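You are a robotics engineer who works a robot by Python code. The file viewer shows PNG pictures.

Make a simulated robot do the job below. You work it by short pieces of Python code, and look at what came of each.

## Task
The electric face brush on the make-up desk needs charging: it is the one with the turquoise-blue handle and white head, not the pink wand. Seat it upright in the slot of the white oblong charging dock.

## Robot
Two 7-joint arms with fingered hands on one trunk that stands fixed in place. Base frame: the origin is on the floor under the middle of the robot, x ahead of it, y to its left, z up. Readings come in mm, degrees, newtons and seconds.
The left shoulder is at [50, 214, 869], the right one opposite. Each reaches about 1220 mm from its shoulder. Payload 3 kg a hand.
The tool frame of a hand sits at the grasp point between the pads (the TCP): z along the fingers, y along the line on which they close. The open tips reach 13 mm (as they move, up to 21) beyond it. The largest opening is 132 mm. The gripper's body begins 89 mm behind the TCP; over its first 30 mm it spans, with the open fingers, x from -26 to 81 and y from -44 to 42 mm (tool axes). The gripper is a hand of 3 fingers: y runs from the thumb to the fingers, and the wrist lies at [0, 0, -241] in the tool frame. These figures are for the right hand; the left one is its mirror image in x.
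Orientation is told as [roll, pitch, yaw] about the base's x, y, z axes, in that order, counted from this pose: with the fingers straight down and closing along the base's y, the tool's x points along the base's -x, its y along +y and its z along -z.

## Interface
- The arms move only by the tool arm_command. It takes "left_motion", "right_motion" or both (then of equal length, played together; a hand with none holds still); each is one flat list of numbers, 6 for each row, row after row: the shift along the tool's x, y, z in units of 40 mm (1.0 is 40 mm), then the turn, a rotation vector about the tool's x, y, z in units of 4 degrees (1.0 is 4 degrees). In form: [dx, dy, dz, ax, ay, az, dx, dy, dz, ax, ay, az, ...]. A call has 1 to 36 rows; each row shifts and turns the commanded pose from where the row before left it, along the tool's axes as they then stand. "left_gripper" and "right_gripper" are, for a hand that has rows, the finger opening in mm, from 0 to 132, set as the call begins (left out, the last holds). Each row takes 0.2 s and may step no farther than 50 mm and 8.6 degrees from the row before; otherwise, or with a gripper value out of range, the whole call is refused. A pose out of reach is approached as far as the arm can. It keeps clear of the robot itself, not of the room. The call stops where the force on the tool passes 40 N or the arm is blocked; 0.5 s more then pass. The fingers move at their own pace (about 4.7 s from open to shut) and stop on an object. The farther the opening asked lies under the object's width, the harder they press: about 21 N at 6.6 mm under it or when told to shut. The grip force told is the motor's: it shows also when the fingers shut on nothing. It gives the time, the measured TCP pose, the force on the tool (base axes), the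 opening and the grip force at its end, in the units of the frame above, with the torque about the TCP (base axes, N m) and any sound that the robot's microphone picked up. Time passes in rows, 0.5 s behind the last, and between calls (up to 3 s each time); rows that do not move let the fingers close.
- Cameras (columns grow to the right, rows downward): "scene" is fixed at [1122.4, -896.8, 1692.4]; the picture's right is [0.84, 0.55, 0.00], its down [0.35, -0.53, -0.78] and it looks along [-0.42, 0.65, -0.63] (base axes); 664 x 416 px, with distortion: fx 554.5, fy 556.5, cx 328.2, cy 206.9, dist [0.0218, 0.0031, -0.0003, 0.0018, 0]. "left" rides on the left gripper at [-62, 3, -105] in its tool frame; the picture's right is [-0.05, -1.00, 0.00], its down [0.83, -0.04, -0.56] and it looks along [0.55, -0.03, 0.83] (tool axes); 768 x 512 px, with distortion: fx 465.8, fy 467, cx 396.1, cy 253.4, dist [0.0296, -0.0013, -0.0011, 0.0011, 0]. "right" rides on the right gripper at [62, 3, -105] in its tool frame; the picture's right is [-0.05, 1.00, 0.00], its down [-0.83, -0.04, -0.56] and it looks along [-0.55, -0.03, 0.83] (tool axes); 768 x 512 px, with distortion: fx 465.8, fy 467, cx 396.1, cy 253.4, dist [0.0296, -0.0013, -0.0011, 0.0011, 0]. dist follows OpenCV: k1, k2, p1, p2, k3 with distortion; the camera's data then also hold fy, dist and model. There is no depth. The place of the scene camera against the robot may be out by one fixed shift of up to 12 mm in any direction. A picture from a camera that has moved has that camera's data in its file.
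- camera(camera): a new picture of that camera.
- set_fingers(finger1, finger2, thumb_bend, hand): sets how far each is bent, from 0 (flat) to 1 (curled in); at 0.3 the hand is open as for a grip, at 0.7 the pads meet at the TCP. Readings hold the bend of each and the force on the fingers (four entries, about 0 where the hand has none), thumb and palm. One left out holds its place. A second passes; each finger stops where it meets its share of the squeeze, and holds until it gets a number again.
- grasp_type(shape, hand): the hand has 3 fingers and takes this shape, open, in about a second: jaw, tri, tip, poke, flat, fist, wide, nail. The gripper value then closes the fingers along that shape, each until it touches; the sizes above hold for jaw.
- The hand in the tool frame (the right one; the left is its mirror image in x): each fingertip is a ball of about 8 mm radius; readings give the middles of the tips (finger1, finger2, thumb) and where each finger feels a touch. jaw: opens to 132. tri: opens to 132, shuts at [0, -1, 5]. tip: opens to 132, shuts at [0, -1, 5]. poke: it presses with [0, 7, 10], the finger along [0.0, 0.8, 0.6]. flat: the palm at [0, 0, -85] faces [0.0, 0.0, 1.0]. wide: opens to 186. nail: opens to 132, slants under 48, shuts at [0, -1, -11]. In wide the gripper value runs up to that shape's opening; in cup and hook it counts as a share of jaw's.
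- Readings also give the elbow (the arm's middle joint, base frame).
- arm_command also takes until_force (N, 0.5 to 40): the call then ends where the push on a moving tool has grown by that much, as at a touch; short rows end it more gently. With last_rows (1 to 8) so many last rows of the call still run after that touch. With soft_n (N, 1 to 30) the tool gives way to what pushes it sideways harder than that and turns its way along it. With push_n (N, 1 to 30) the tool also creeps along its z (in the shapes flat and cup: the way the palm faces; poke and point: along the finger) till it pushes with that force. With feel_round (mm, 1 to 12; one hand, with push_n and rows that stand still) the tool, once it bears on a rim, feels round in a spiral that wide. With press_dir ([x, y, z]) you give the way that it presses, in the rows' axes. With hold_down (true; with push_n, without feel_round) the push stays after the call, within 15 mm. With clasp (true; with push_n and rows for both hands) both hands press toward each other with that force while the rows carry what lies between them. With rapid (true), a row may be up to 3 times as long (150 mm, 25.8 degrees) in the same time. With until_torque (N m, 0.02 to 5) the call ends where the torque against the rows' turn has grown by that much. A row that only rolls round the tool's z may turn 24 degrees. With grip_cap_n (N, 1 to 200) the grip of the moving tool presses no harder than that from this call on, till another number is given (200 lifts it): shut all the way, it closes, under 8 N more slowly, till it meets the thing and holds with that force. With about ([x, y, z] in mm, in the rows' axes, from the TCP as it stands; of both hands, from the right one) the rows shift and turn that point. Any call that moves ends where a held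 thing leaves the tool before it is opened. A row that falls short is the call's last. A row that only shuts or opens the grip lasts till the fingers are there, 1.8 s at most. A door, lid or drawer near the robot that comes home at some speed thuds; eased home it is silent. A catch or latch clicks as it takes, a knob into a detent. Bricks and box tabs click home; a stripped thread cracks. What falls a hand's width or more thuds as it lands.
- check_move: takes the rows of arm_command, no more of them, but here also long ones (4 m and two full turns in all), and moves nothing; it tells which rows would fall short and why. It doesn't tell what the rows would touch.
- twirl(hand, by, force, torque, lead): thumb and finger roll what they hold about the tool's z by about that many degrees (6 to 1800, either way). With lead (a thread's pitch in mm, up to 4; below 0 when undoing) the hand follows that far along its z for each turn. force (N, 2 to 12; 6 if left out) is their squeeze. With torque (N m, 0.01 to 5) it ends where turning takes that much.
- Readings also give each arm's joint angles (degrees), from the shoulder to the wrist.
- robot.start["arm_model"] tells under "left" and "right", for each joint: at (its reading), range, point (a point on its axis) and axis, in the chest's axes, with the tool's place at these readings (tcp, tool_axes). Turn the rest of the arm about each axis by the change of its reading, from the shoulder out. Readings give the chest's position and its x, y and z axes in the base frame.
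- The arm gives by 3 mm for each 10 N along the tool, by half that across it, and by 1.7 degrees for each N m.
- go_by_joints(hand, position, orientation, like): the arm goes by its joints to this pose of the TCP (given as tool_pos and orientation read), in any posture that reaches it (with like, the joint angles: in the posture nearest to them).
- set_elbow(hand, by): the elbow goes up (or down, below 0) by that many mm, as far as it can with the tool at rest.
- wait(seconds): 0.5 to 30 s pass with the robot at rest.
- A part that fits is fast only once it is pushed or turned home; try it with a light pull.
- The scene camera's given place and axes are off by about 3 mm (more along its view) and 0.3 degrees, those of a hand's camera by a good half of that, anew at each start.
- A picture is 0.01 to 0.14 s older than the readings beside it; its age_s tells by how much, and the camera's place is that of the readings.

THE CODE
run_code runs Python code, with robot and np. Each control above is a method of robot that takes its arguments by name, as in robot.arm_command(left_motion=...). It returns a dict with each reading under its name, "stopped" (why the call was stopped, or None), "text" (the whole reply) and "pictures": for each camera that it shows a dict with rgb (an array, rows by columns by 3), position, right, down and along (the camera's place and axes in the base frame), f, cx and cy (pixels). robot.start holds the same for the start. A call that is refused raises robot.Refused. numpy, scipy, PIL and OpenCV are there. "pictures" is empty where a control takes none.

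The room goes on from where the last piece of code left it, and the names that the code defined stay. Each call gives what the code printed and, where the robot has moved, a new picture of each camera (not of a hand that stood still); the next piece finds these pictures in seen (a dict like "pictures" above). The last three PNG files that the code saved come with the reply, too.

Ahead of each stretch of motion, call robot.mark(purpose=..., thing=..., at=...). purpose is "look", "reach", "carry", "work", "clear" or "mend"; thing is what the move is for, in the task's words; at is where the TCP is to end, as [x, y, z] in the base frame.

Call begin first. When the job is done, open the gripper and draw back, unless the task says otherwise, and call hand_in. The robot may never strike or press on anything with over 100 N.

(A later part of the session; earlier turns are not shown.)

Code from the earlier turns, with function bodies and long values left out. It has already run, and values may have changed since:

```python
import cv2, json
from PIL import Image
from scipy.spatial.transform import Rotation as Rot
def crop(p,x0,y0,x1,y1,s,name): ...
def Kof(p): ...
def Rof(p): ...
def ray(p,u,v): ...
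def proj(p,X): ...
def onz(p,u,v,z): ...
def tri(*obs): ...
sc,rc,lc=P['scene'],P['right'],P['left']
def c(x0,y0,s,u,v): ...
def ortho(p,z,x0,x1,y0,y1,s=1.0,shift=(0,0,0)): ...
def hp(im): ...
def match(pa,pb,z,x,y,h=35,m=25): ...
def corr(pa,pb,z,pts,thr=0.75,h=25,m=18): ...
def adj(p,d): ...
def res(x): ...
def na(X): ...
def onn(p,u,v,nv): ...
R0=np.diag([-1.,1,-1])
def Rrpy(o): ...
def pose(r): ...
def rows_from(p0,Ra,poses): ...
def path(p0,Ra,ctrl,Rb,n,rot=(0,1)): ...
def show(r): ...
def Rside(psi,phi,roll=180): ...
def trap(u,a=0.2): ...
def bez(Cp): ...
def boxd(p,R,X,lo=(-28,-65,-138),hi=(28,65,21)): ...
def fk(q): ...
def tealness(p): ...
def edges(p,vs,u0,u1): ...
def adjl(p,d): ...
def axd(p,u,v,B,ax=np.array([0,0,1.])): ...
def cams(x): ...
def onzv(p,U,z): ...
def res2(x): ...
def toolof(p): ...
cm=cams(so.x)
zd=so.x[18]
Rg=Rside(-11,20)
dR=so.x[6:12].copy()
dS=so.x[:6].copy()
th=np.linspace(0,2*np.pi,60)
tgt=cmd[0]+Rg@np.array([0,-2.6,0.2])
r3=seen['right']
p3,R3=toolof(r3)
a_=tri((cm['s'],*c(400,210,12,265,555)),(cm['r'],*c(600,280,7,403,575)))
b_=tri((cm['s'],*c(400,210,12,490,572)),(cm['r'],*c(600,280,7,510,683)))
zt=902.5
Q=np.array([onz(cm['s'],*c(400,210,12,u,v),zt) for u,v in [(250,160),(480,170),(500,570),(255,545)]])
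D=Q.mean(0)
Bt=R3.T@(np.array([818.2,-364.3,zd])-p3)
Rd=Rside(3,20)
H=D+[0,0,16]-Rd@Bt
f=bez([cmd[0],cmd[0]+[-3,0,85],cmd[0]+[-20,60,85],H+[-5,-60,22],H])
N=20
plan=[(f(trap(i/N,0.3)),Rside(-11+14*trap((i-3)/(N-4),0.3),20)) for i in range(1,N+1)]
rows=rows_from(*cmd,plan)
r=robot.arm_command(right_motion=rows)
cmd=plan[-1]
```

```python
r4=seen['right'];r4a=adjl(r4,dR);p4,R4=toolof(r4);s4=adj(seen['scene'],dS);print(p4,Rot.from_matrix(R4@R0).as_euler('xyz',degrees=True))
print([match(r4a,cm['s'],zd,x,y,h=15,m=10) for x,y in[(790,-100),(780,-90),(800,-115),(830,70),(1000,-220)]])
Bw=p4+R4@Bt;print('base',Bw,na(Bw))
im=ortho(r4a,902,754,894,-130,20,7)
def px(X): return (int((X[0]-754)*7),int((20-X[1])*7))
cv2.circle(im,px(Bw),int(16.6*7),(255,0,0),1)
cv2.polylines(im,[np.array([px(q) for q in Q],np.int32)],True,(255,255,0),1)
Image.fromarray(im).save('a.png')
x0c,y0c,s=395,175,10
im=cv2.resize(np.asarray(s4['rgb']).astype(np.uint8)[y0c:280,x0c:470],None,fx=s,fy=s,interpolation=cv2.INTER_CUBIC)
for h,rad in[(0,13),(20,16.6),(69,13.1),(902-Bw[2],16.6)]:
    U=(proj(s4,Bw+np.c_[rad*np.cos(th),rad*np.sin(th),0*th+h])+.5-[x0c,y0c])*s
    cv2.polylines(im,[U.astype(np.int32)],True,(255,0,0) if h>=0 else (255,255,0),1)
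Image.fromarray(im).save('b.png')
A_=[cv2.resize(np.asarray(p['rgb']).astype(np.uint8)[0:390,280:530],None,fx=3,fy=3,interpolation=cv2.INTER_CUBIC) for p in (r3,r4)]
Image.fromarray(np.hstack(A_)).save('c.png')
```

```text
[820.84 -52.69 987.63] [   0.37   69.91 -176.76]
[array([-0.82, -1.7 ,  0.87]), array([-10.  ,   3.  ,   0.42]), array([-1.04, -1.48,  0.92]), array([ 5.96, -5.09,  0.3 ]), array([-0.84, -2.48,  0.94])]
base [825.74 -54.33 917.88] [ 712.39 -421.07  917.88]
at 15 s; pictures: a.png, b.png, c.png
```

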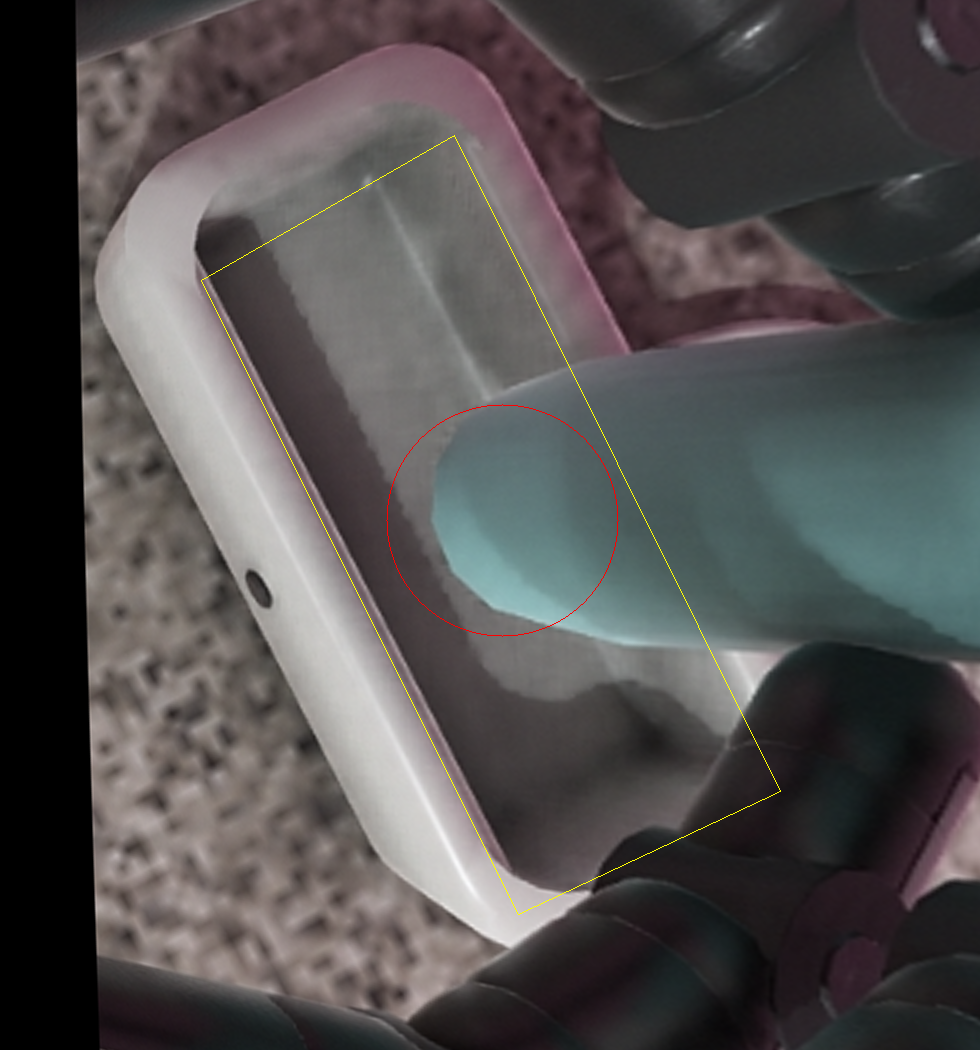

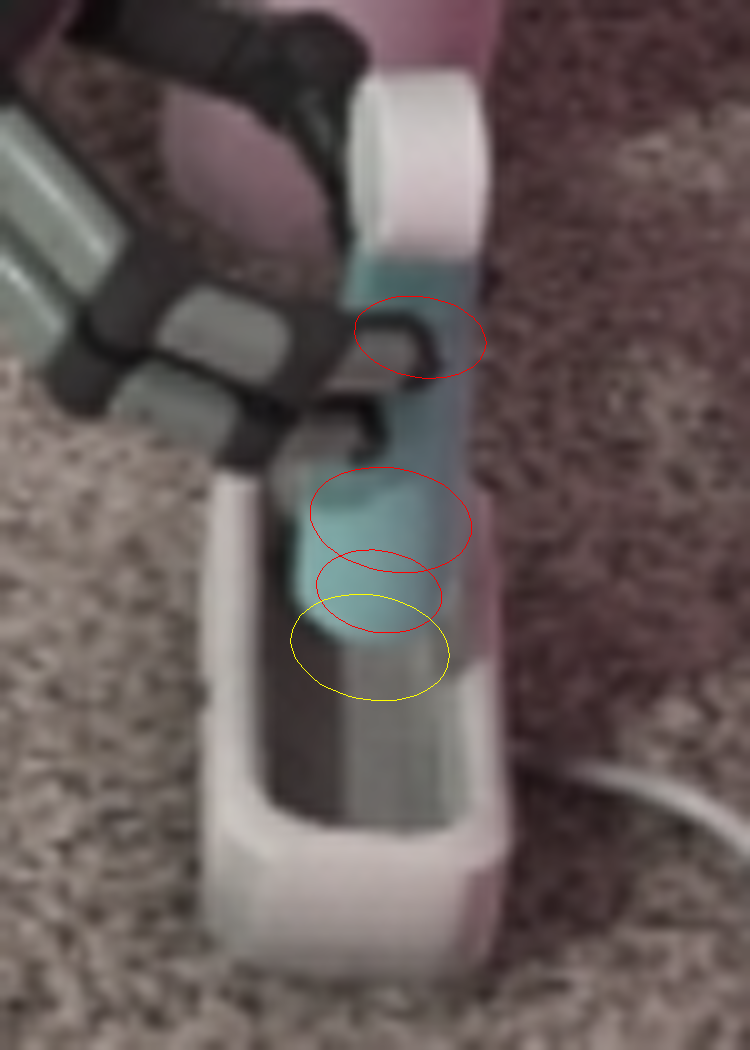

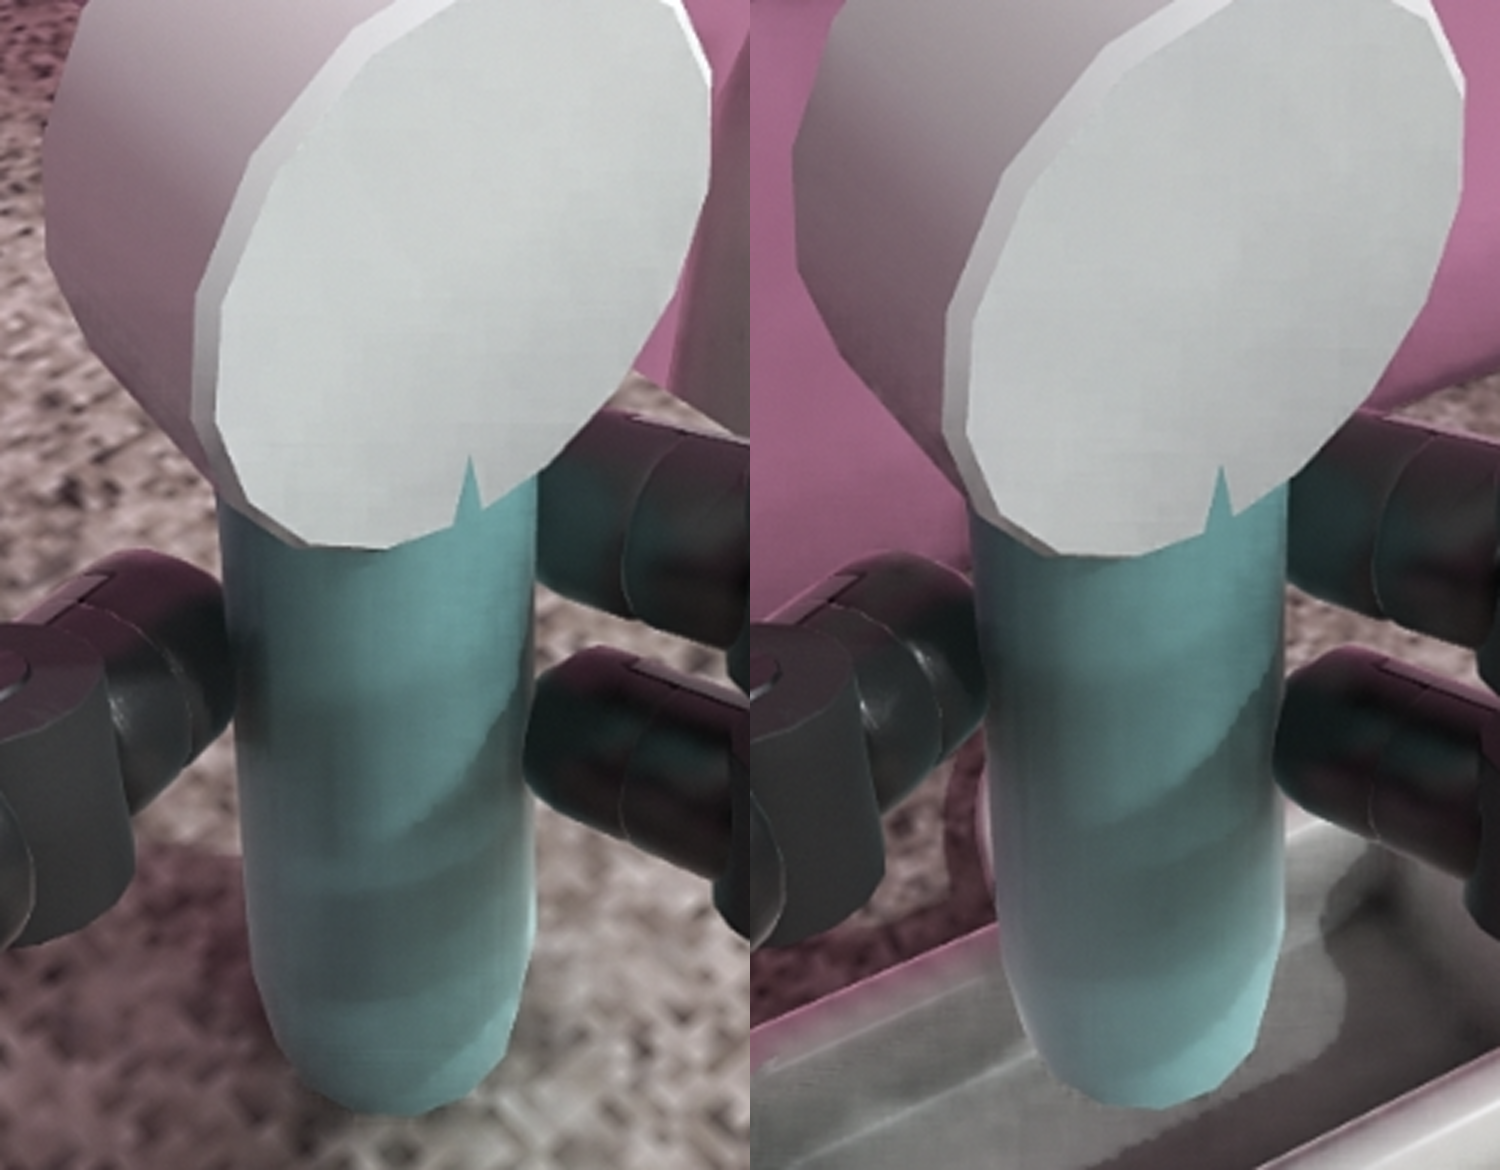

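```python
dz=np.cumsum([3,5,5,5,5,5,5,4,3,2,1.5,1,1,1,1,1,1,1,1,1,1])
plan=[(cmd[0]+[0,0,-d],Rside(3,20+0.8*min(1,d/15))) for d in dz]
r=robot.arm_command(right_motion=rows_from(*cmd,plan),until_force=3)
show(r)
```

```text
stopped stopped in row 13 (right hand): the force on the tool changed by as much as was asked; the commanded pose now lies on the row's line, as far along as the tool got
t: 18.4
right_tool_pos: [820.7, -54.6, 944.8]
right_orientation: [-0.4, 69.3, -177.5]
right_contact_force: [0.0, 0.1, 0.2]
right_wrist_torque: [-0.01, 0.03, 0.01]
right_opening: 24.5
right_finger_force: 11.7
right_shape: jaw
right_bend: [0.64, 0.63, 0.63]
right_finger forces: [4.9, 5.0, 0.1, 0.0, 10.1, 0.0]
right_fingertips: [[12.5, 19.2, 4.2], [-12.4, 20.8, 5.1], [-0.2, -20.5, 3.8]]
right_touch: [[10.6, 13.5, 3.7], [-12.1, 13.8, 6.8], [-0.1, -12.8, 4.7]]
right_joint angles: [-28.4, 11.6, 21.9, 28.5, 12.1, -16.6, 48.5]
right_elbow: [432.1, -187.1, 1230.8]
right joints allow a turn about the tool's z of: [140.0, -310.0]
stopped in row 13 (right hand): the force on the tool changed by as much as was asked; the commanded pose now lies on the row's line, as far along as the tool got
at 18 s; pictures: scene, right
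```

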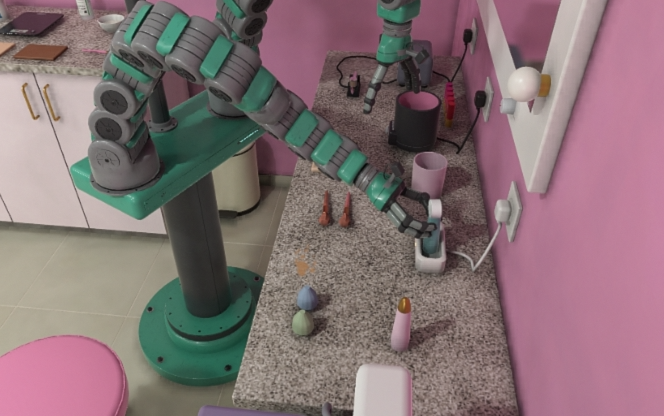

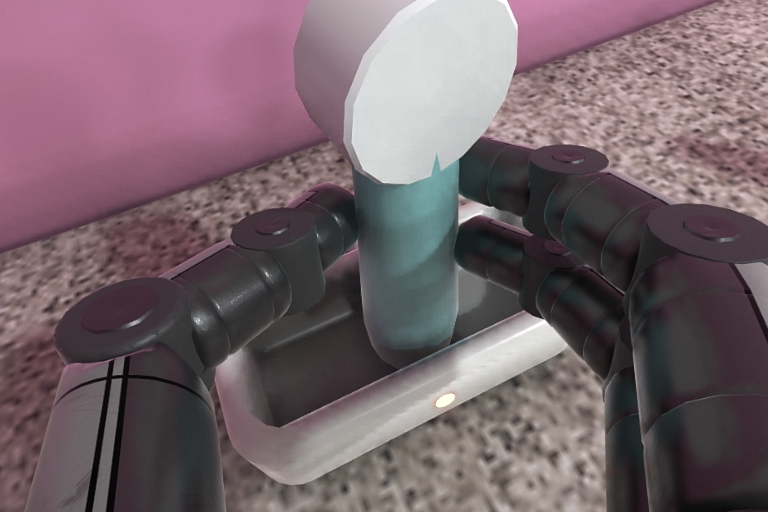

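```python
print('cup top',onz(cm['s'],430,160.5,960))
pc,Rc=pose(r)
end=pc+np.array([-125,-25,65.])
f=bez([pc,pc-60*Rc[:,2],end]);N=11
plan=[(pc,Rc)]*7+[(f(trap(i/N,0.35)),Rc) for i in range(1,N+1)]
robot.mark(purpose="clear",thing="electric face brush",at=[round(float(v)) for v in end])
r=robot.arm_command(right_motion=rows_from(pc,Rc,plan),right_gripper=66)
show(r)
```

```text
cup top [727.09 130.84 960.  ]
stopped None
t: 23.5
right_tool_pos: [697.5, -80.2, 1010.9]
right_orientation: [-0.4, 69.6, -177.6]
right_contact_force: [-0.1, 0.2, 0.0]
right_wrist_torque: [-0.02, -0.06, 0.0]
right_opening: 65.3
right_finger_force: 0.1
right_shape: jaw
right_bend: [0.5, 0.5, 0.5]
right_finger forces: [0.1, 0.0, 0.1, 0.0, 0.0, 0.1]
right_fingertips: [[11.9, 40.9, 4.8], [-12.6, 40.3, 4.3], [0.8, -41.4, 3.6]]
right_joint angles: [-18.7, 5.1, 20.8, 36.0, 17.4, -20.2, 44.1]
right_elbow: [342.0, -239.8, 1294.9]
right joints allow a turn about the tool's z of: [150.0, -340.0]
at 24 s; pictures: scene, right
```

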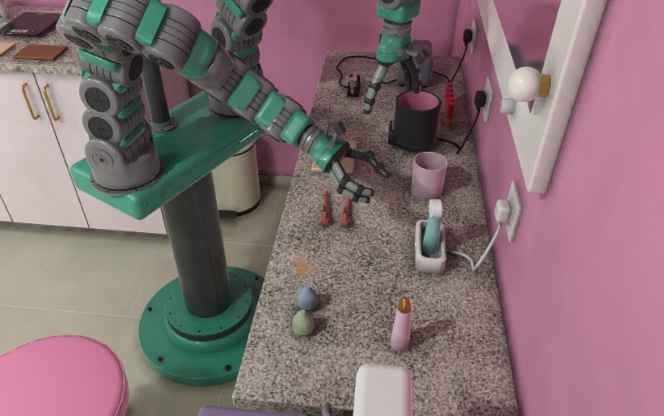

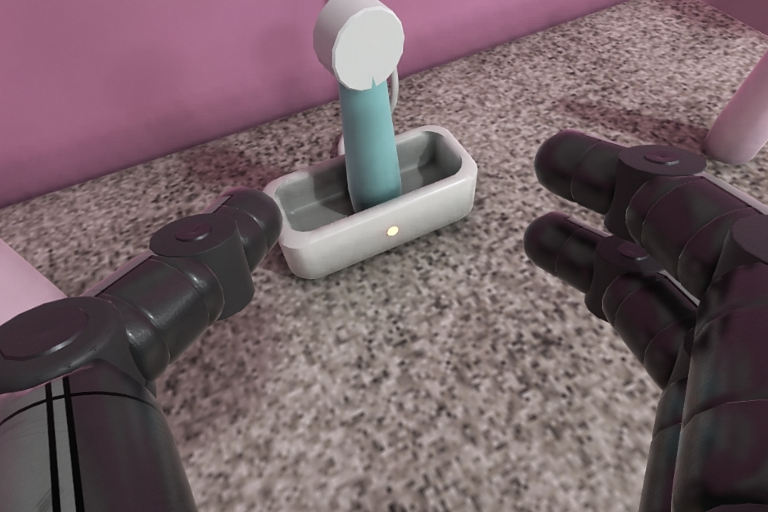

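```python
r5=adjl(seen['right'],dR);s5=adj(seen['scene'],dS)
Bf=np.array([824.5,-54.5,875])
print(np.array([[ (axd(r5,a,v,Bf)[0]+axd(r5,b,v,Bf)[0])/2, axd(r5,a,v,Bf)[1]] for v,a,b in edges(r5,range(96,185,12),325,415)]))
x0c,y0c,s=395,185,10
im=cv2.resize(np.asarray(s5['rgb']).astype(np.uint8)[y0c:280,x0c:470],None,fx=s,fy=s,interpolation=cv2.INTER_CUBIC)
U=(proj(s5,[Bf,Bf+[0,0,135]])+.5-[x0c,y0c])*s;cv2.polylines(im,[U.astype(np.int32)],False,(255,0,0),1)
Image.fromarray(im).save('a.png')
Image.fromarray(np.hstack([cv2.resize(np.asarray(p['rgb']).astype(np.uint8)[40:416,230:540],None,fx=2,fy=2) for p in (sc,s5)])).save('b.png')
```

```text
[[ 0.42 84.73]
 [ 0.43 77.59]
 [ 1.14 69.76]
 [ 0.6  62.15]
 [ 0.67 53.83]
 [ 0.63 45.13]
 [ 0.7  35.84]
 [ 1.34 25.58]]
at 24 s; pictures: a.png, b.png
```

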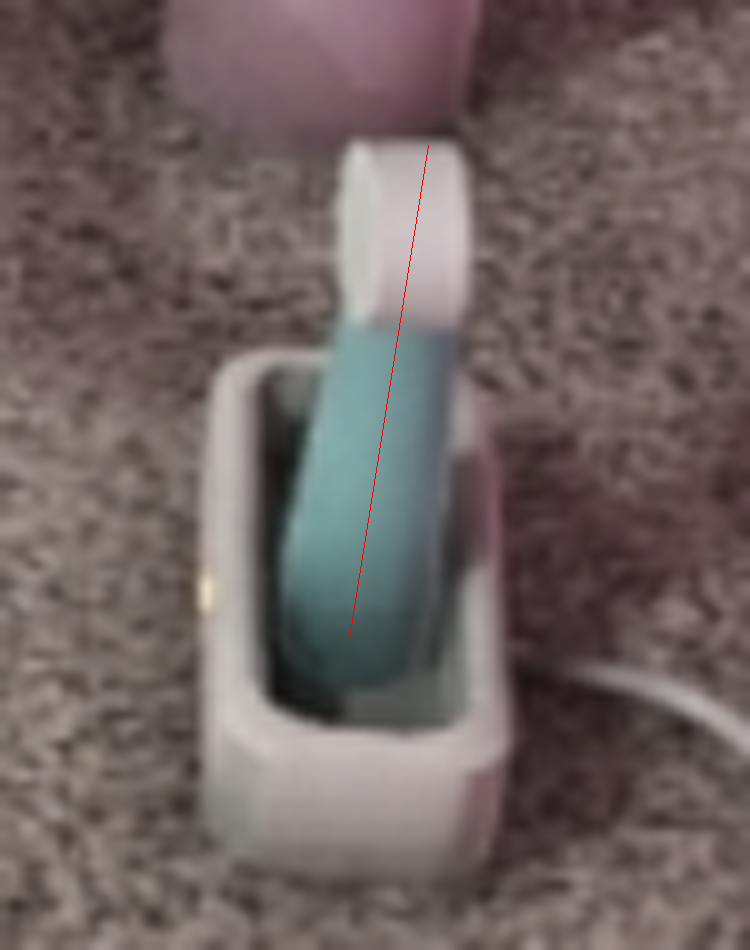

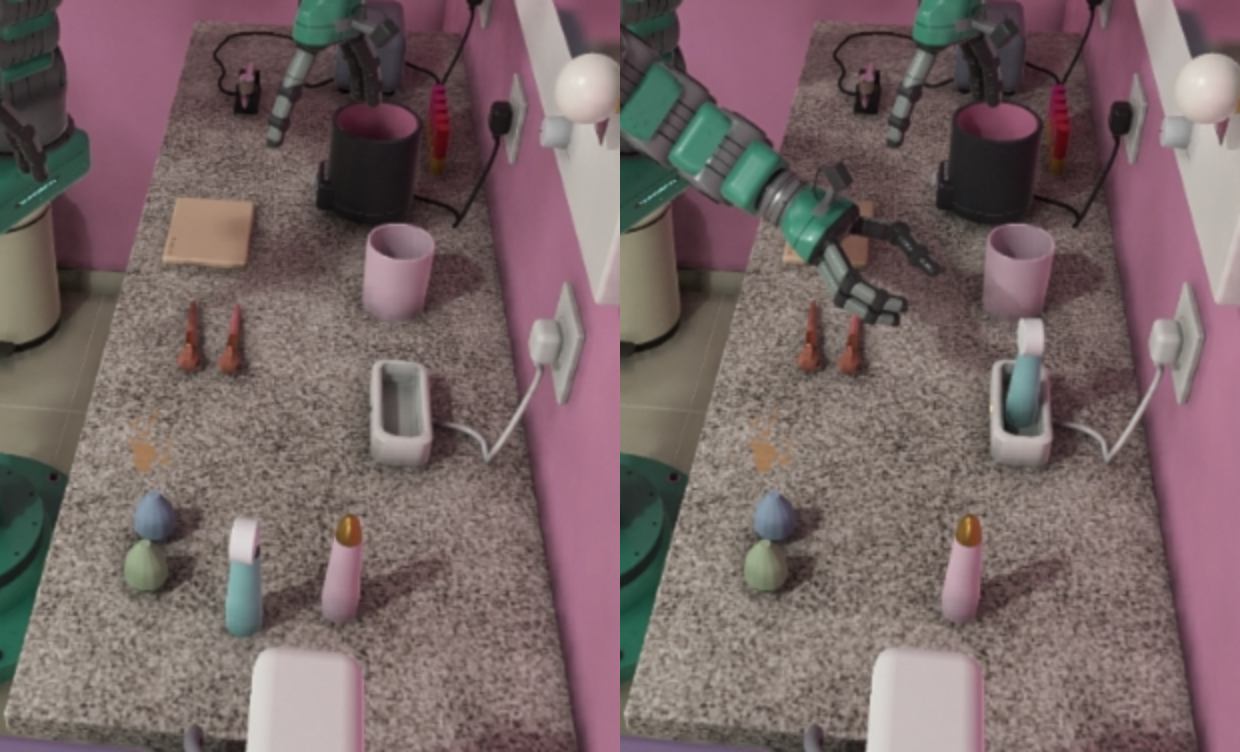

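Request:
hand_in()

```text
Handed in.
```

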